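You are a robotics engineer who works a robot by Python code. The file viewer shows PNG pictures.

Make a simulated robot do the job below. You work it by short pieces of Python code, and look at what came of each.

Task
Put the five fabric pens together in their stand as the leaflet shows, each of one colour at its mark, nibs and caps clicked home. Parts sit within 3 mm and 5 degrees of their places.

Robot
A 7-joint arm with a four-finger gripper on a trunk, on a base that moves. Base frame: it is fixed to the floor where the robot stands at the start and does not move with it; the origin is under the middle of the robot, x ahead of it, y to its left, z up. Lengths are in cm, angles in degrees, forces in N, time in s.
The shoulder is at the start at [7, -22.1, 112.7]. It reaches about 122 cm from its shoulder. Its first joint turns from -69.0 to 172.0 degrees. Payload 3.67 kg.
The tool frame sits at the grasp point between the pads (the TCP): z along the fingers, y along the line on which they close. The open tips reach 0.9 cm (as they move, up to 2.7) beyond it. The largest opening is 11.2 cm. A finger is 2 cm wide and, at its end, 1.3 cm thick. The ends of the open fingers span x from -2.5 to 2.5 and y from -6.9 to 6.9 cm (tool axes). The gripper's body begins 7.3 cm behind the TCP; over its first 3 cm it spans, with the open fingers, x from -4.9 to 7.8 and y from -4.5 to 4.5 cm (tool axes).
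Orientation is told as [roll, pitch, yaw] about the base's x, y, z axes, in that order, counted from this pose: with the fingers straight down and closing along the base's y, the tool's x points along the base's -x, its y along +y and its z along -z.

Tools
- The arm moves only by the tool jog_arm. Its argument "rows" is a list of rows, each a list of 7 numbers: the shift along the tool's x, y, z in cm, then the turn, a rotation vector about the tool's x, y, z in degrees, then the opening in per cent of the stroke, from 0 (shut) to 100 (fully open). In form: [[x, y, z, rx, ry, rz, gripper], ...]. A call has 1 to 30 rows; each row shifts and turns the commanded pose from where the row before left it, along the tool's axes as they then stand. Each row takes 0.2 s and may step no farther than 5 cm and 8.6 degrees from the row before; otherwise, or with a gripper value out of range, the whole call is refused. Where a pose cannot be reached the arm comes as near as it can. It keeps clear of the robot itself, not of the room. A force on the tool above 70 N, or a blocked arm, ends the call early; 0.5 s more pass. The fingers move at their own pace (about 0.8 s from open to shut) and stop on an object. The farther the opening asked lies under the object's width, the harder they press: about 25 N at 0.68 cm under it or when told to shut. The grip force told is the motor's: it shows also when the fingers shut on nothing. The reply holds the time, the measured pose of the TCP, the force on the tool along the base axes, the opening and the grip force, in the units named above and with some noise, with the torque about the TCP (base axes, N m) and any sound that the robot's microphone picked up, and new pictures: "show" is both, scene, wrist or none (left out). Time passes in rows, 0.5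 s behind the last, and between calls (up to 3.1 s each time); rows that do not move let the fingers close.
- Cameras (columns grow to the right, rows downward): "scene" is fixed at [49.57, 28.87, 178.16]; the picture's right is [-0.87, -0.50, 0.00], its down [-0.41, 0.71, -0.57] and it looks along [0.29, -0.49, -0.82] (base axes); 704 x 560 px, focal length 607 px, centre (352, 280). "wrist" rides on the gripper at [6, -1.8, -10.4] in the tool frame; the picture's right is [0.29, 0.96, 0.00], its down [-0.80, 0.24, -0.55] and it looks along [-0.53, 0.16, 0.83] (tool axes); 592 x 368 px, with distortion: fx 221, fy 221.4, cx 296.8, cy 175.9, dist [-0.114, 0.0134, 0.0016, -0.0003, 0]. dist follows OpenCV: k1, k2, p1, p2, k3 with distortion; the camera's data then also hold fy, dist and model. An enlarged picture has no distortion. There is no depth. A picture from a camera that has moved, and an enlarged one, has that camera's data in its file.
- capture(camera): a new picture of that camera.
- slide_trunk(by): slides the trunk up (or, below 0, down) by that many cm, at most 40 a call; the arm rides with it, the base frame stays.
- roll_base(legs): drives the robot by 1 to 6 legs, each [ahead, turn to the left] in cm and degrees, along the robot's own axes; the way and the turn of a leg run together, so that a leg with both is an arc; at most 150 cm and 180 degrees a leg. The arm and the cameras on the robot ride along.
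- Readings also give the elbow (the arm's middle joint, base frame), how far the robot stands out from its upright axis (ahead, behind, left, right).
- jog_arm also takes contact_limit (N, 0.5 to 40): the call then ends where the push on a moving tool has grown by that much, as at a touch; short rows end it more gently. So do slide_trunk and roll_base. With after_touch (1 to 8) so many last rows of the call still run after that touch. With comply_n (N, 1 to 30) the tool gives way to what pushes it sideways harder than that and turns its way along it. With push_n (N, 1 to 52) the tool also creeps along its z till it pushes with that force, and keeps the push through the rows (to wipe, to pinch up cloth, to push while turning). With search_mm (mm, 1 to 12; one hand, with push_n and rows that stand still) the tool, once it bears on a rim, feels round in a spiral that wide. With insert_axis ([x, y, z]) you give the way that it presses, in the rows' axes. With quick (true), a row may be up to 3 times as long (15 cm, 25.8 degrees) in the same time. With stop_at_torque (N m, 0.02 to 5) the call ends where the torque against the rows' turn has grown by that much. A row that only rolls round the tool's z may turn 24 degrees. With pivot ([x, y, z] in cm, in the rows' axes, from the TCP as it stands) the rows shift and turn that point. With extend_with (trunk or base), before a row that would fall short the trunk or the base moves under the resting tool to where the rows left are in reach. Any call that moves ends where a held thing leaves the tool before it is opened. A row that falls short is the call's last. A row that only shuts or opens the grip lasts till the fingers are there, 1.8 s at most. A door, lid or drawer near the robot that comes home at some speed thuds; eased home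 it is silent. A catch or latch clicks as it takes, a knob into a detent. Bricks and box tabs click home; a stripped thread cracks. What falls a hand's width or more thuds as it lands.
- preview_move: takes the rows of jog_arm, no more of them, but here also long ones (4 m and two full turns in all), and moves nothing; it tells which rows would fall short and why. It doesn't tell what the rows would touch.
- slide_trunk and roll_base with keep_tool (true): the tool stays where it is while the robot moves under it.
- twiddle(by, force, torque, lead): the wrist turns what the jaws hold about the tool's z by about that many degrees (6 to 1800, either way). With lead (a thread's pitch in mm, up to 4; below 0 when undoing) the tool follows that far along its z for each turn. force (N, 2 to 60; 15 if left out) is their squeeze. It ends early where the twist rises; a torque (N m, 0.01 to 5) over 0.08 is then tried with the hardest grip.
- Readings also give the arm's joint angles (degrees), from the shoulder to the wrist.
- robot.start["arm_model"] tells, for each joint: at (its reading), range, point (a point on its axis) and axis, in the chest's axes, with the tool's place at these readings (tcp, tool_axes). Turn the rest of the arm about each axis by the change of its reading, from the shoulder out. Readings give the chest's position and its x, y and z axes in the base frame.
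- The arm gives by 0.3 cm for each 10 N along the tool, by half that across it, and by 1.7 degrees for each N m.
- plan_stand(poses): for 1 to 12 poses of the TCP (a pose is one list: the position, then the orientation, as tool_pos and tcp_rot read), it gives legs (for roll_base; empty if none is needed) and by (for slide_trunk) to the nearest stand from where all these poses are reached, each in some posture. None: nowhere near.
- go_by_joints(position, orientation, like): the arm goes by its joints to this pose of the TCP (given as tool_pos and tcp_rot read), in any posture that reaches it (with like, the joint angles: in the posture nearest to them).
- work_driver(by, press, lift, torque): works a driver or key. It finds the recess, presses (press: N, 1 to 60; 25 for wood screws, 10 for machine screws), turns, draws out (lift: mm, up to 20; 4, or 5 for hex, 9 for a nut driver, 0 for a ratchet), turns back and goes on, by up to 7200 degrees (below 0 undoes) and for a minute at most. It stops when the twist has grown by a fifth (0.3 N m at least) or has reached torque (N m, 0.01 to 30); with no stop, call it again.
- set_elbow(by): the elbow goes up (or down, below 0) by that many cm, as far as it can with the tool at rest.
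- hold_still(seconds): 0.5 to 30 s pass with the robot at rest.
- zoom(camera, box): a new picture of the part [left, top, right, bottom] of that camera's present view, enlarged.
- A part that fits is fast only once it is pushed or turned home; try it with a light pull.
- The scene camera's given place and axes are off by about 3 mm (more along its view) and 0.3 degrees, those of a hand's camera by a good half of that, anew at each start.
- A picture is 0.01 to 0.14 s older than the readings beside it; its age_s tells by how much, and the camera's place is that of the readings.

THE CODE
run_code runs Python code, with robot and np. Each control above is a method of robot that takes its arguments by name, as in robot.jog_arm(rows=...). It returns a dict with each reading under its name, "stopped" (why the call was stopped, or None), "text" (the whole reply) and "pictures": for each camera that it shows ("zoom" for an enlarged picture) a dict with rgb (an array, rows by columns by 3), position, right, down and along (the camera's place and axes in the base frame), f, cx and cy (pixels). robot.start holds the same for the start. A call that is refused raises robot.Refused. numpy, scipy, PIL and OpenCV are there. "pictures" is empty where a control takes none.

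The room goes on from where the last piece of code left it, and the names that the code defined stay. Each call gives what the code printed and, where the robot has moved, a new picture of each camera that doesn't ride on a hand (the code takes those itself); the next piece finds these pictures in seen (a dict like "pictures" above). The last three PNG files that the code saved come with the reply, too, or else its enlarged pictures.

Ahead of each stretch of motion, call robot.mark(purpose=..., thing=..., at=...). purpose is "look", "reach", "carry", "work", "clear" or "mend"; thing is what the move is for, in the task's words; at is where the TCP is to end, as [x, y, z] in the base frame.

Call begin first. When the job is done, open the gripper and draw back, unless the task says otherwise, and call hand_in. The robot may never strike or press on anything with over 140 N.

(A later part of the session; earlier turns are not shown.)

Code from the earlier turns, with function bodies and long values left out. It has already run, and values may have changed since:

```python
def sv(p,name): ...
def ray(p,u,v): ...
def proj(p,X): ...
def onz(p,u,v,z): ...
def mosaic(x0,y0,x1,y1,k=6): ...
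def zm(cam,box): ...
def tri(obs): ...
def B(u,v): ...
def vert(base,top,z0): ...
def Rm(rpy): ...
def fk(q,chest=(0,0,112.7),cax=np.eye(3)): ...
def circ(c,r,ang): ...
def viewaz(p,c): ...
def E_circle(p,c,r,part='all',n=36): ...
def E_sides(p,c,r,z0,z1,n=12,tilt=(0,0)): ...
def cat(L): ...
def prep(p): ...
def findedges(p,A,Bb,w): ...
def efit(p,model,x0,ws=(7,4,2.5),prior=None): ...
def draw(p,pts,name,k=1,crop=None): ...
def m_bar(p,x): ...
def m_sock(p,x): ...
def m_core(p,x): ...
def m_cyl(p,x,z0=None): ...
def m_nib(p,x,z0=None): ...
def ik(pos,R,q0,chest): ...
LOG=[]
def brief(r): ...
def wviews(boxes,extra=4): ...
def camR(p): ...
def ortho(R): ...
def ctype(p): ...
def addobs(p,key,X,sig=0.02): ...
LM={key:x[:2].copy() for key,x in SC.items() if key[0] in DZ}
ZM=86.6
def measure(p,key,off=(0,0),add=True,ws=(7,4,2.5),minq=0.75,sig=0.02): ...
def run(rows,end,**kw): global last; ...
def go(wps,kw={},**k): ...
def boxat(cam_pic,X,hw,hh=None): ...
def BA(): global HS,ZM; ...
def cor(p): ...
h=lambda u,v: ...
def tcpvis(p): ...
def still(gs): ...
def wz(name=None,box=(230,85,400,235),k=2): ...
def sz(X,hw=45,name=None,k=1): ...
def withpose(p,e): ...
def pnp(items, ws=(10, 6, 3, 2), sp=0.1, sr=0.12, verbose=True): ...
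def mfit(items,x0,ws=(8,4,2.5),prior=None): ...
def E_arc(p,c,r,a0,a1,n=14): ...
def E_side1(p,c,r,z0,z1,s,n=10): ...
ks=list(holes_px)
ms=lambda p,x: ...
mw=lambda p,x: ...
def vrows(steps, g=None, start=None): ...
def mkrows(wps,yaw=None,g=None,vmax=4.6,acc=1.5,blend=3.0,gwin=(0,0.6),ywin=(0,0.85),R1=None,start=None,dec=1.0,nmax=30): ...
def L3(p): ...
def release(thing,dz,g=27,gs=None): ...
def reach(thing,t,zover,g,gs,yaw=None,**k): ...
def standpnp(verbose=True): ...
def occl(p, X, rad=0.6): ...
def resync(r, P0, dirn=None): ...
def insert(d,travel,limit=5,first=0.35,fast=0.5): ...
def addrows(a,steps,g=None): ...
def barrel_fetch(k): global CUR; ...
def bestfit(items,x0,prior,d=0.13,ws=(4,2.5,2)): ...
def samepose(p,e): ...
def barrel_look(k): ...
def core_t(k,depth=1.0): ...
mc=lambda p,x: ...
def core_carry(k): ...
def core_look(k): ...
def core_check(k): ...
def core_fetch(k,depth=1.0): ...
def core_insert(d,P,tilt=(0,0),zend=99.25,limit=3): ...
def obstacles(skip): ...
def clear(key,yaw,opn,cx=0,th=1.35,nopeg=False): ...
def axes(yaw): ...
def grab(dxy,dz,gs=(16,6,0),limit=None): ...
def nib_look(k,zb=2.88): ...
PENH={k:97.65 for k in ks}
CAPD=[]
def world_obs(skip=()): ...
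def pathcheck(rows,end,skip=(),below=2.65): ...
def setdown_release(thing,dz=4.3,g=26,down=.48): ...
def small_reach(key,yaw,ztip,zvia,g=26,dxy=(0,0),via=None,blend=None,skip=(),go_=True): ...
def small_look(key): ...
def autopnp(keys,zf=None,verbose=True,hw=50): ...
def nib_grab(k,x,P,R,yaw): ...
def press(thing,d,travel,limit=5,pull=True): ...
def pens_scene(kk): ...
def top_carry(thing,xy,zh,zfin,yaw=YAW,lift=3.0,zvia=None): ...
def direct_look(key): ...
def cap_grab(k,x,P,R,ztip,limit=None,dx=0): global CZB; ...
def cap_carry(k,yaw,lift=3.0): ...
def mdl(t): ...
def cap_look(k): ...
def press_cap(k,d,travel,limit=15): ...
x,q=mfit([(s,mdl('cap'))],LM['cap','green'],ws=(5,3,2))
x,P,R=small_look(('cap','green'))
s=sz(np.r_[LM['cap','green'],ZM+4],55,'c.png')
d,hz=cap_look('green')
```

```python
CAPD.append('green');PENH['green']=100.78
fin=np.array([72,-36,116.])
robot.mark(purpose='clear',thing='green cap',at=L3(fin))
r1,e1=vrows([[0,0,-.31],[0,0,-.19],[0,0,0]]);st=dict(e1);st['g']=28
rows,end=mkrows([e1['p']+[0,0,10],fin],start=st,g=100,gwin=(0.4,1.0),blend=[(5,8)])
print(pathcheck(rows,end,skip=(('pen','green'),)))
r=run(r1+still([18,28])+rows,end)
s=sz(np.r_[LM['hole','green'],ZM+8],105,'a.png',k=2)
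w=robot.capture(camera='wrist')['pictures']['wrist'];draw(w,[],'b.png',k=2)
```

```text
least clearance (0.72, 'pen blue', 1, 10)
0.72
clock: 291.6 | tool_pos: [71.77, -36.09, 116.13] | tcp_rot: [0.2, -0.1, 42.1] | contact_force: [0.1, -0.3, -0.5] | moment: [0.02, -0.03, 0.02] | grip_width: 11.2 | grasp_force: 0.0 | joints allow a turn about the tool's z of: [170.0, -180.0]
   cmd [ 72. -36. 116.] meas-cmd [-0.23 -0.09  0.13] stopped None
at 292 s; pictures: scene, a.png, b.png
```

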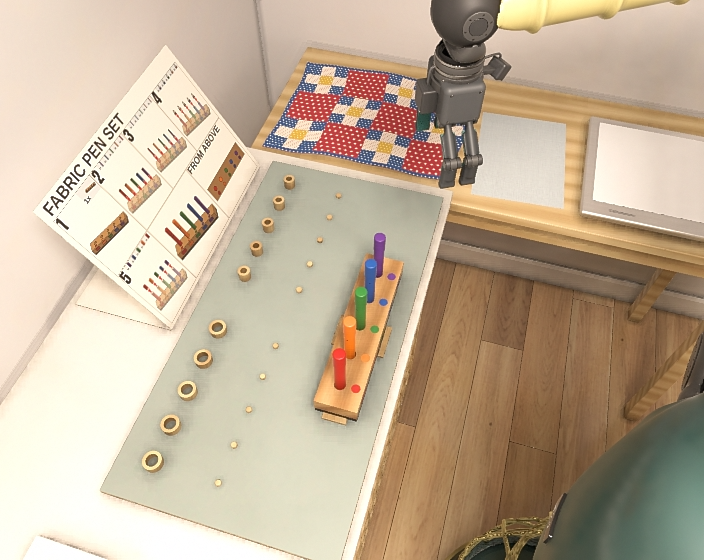

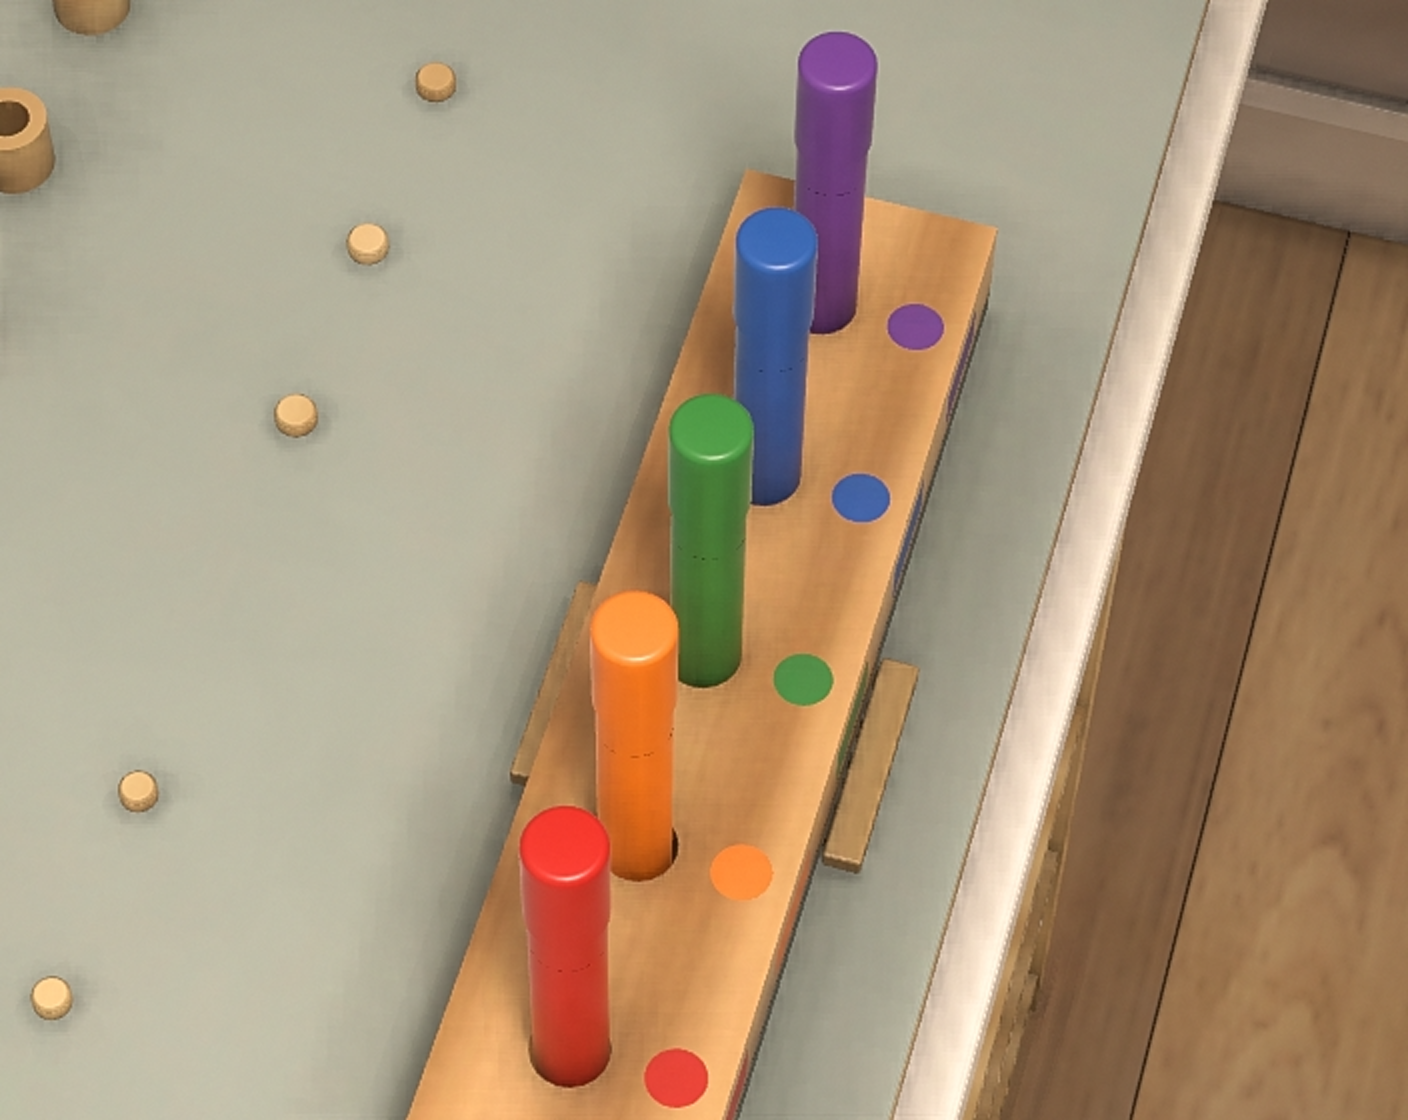

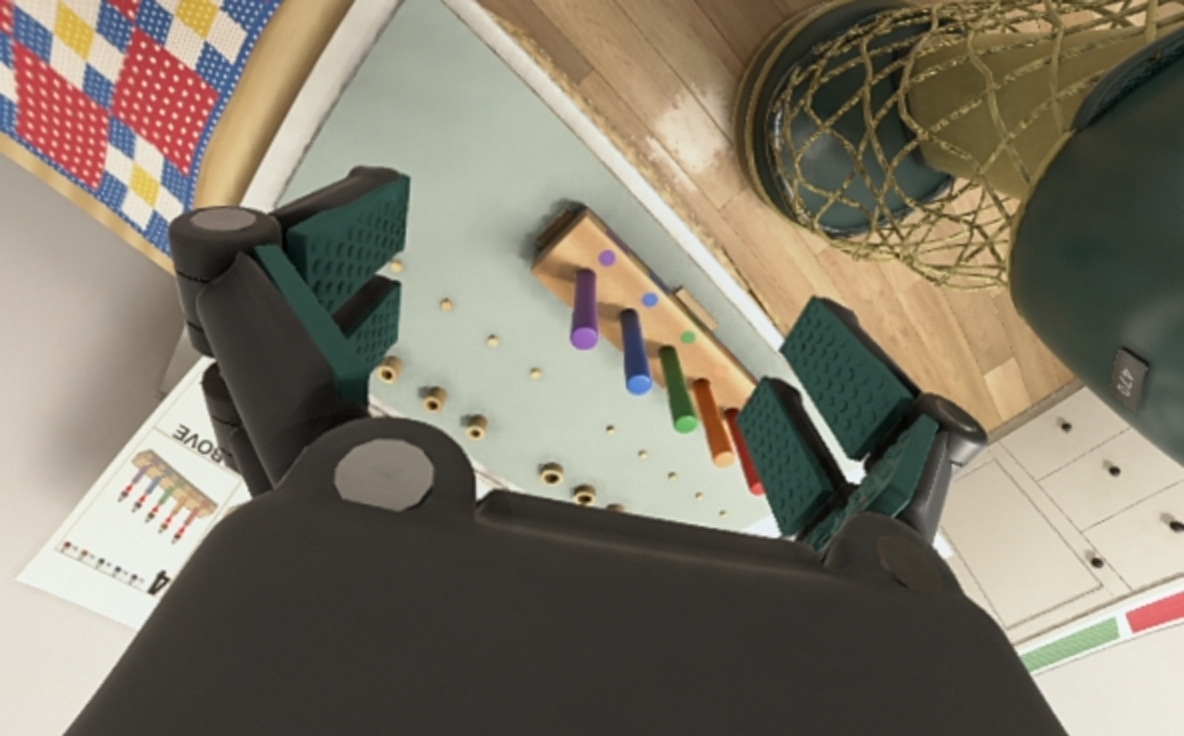

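```python
o,P,R,pp=autopnp([('dot',j) for j in ks if j!='orange']+[('csock',j) for j in ks]+[('bsock',j) for j in ks],verbose=False)
w=robot.capture(camera='wrist')['pictures']['wrist']
for k in ks:
    X=np.r_[LM['hole',k],100.65]
    s=sz(X-[0,0,4],55);prep(s);s=cor(s);fw=samepose(zm('wrist',boxat(w,X,50)),o[0])
    m=lambda p,x:cat([E_circle(p,x,.975,'far'),E_sides(p,x,.98,x[2]-2.7,x[2]-.1,10)])
    x,q=mfit([(s,m),(fw,m)],X,ws=(8,4,2));xd,qd=mfit([(s,mdl('dot'))],LM['dot',k])
    print(k,'cap top off hole axis',x[:2]-LM['hole',k],'z',round(x[2],2),q,'stand shift',xd-LM['dot',k])
print([l['text'].split('heard:')[1].split('\n')[0] for l in LOG if 'heard:' in l['text']])
s=sz(np.r_[LM['hole','green'],ZM+8],115,'a.png')
```

```text
purple cap top off hole axis [-0.057 -0.067] z 100.76 [1.0, 1.0] stand shift [ 0.004 -0.003]
blue cap top off hole axis [-0.078 -0.046] z 100.76 [1.0, 1.0] stand shift [ 0.005 -0.008]
green cap top off hole axis [-0.084 -0.031] z 100.77 [0.97, 0.76] stand shift [-0.001  0.001]
orange cap top off hole axis [0.072 0.016] z 100.78 [1.0, 1.0] stand shift [ 0.    -0.001]
red cap top off hole axis [-0.056  0.021] z 100.79 [0.87, 0.58] stand shift [ 0.007 -0.005]
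[' snap', ' snap', ' snap', ' snap', ' snap', ' snap', ' snap', ' snap', ' snap', ' snap']
at 292 s; pictures: a.png
```

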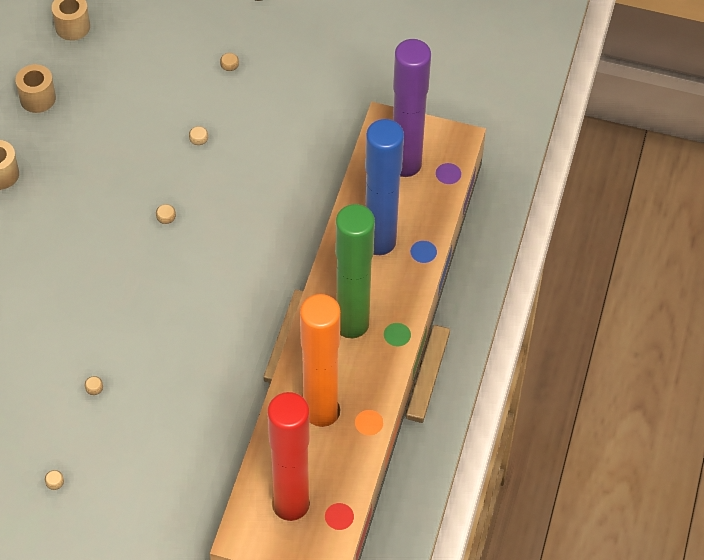

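Request:
hand_in()

```text
Handed in.
```

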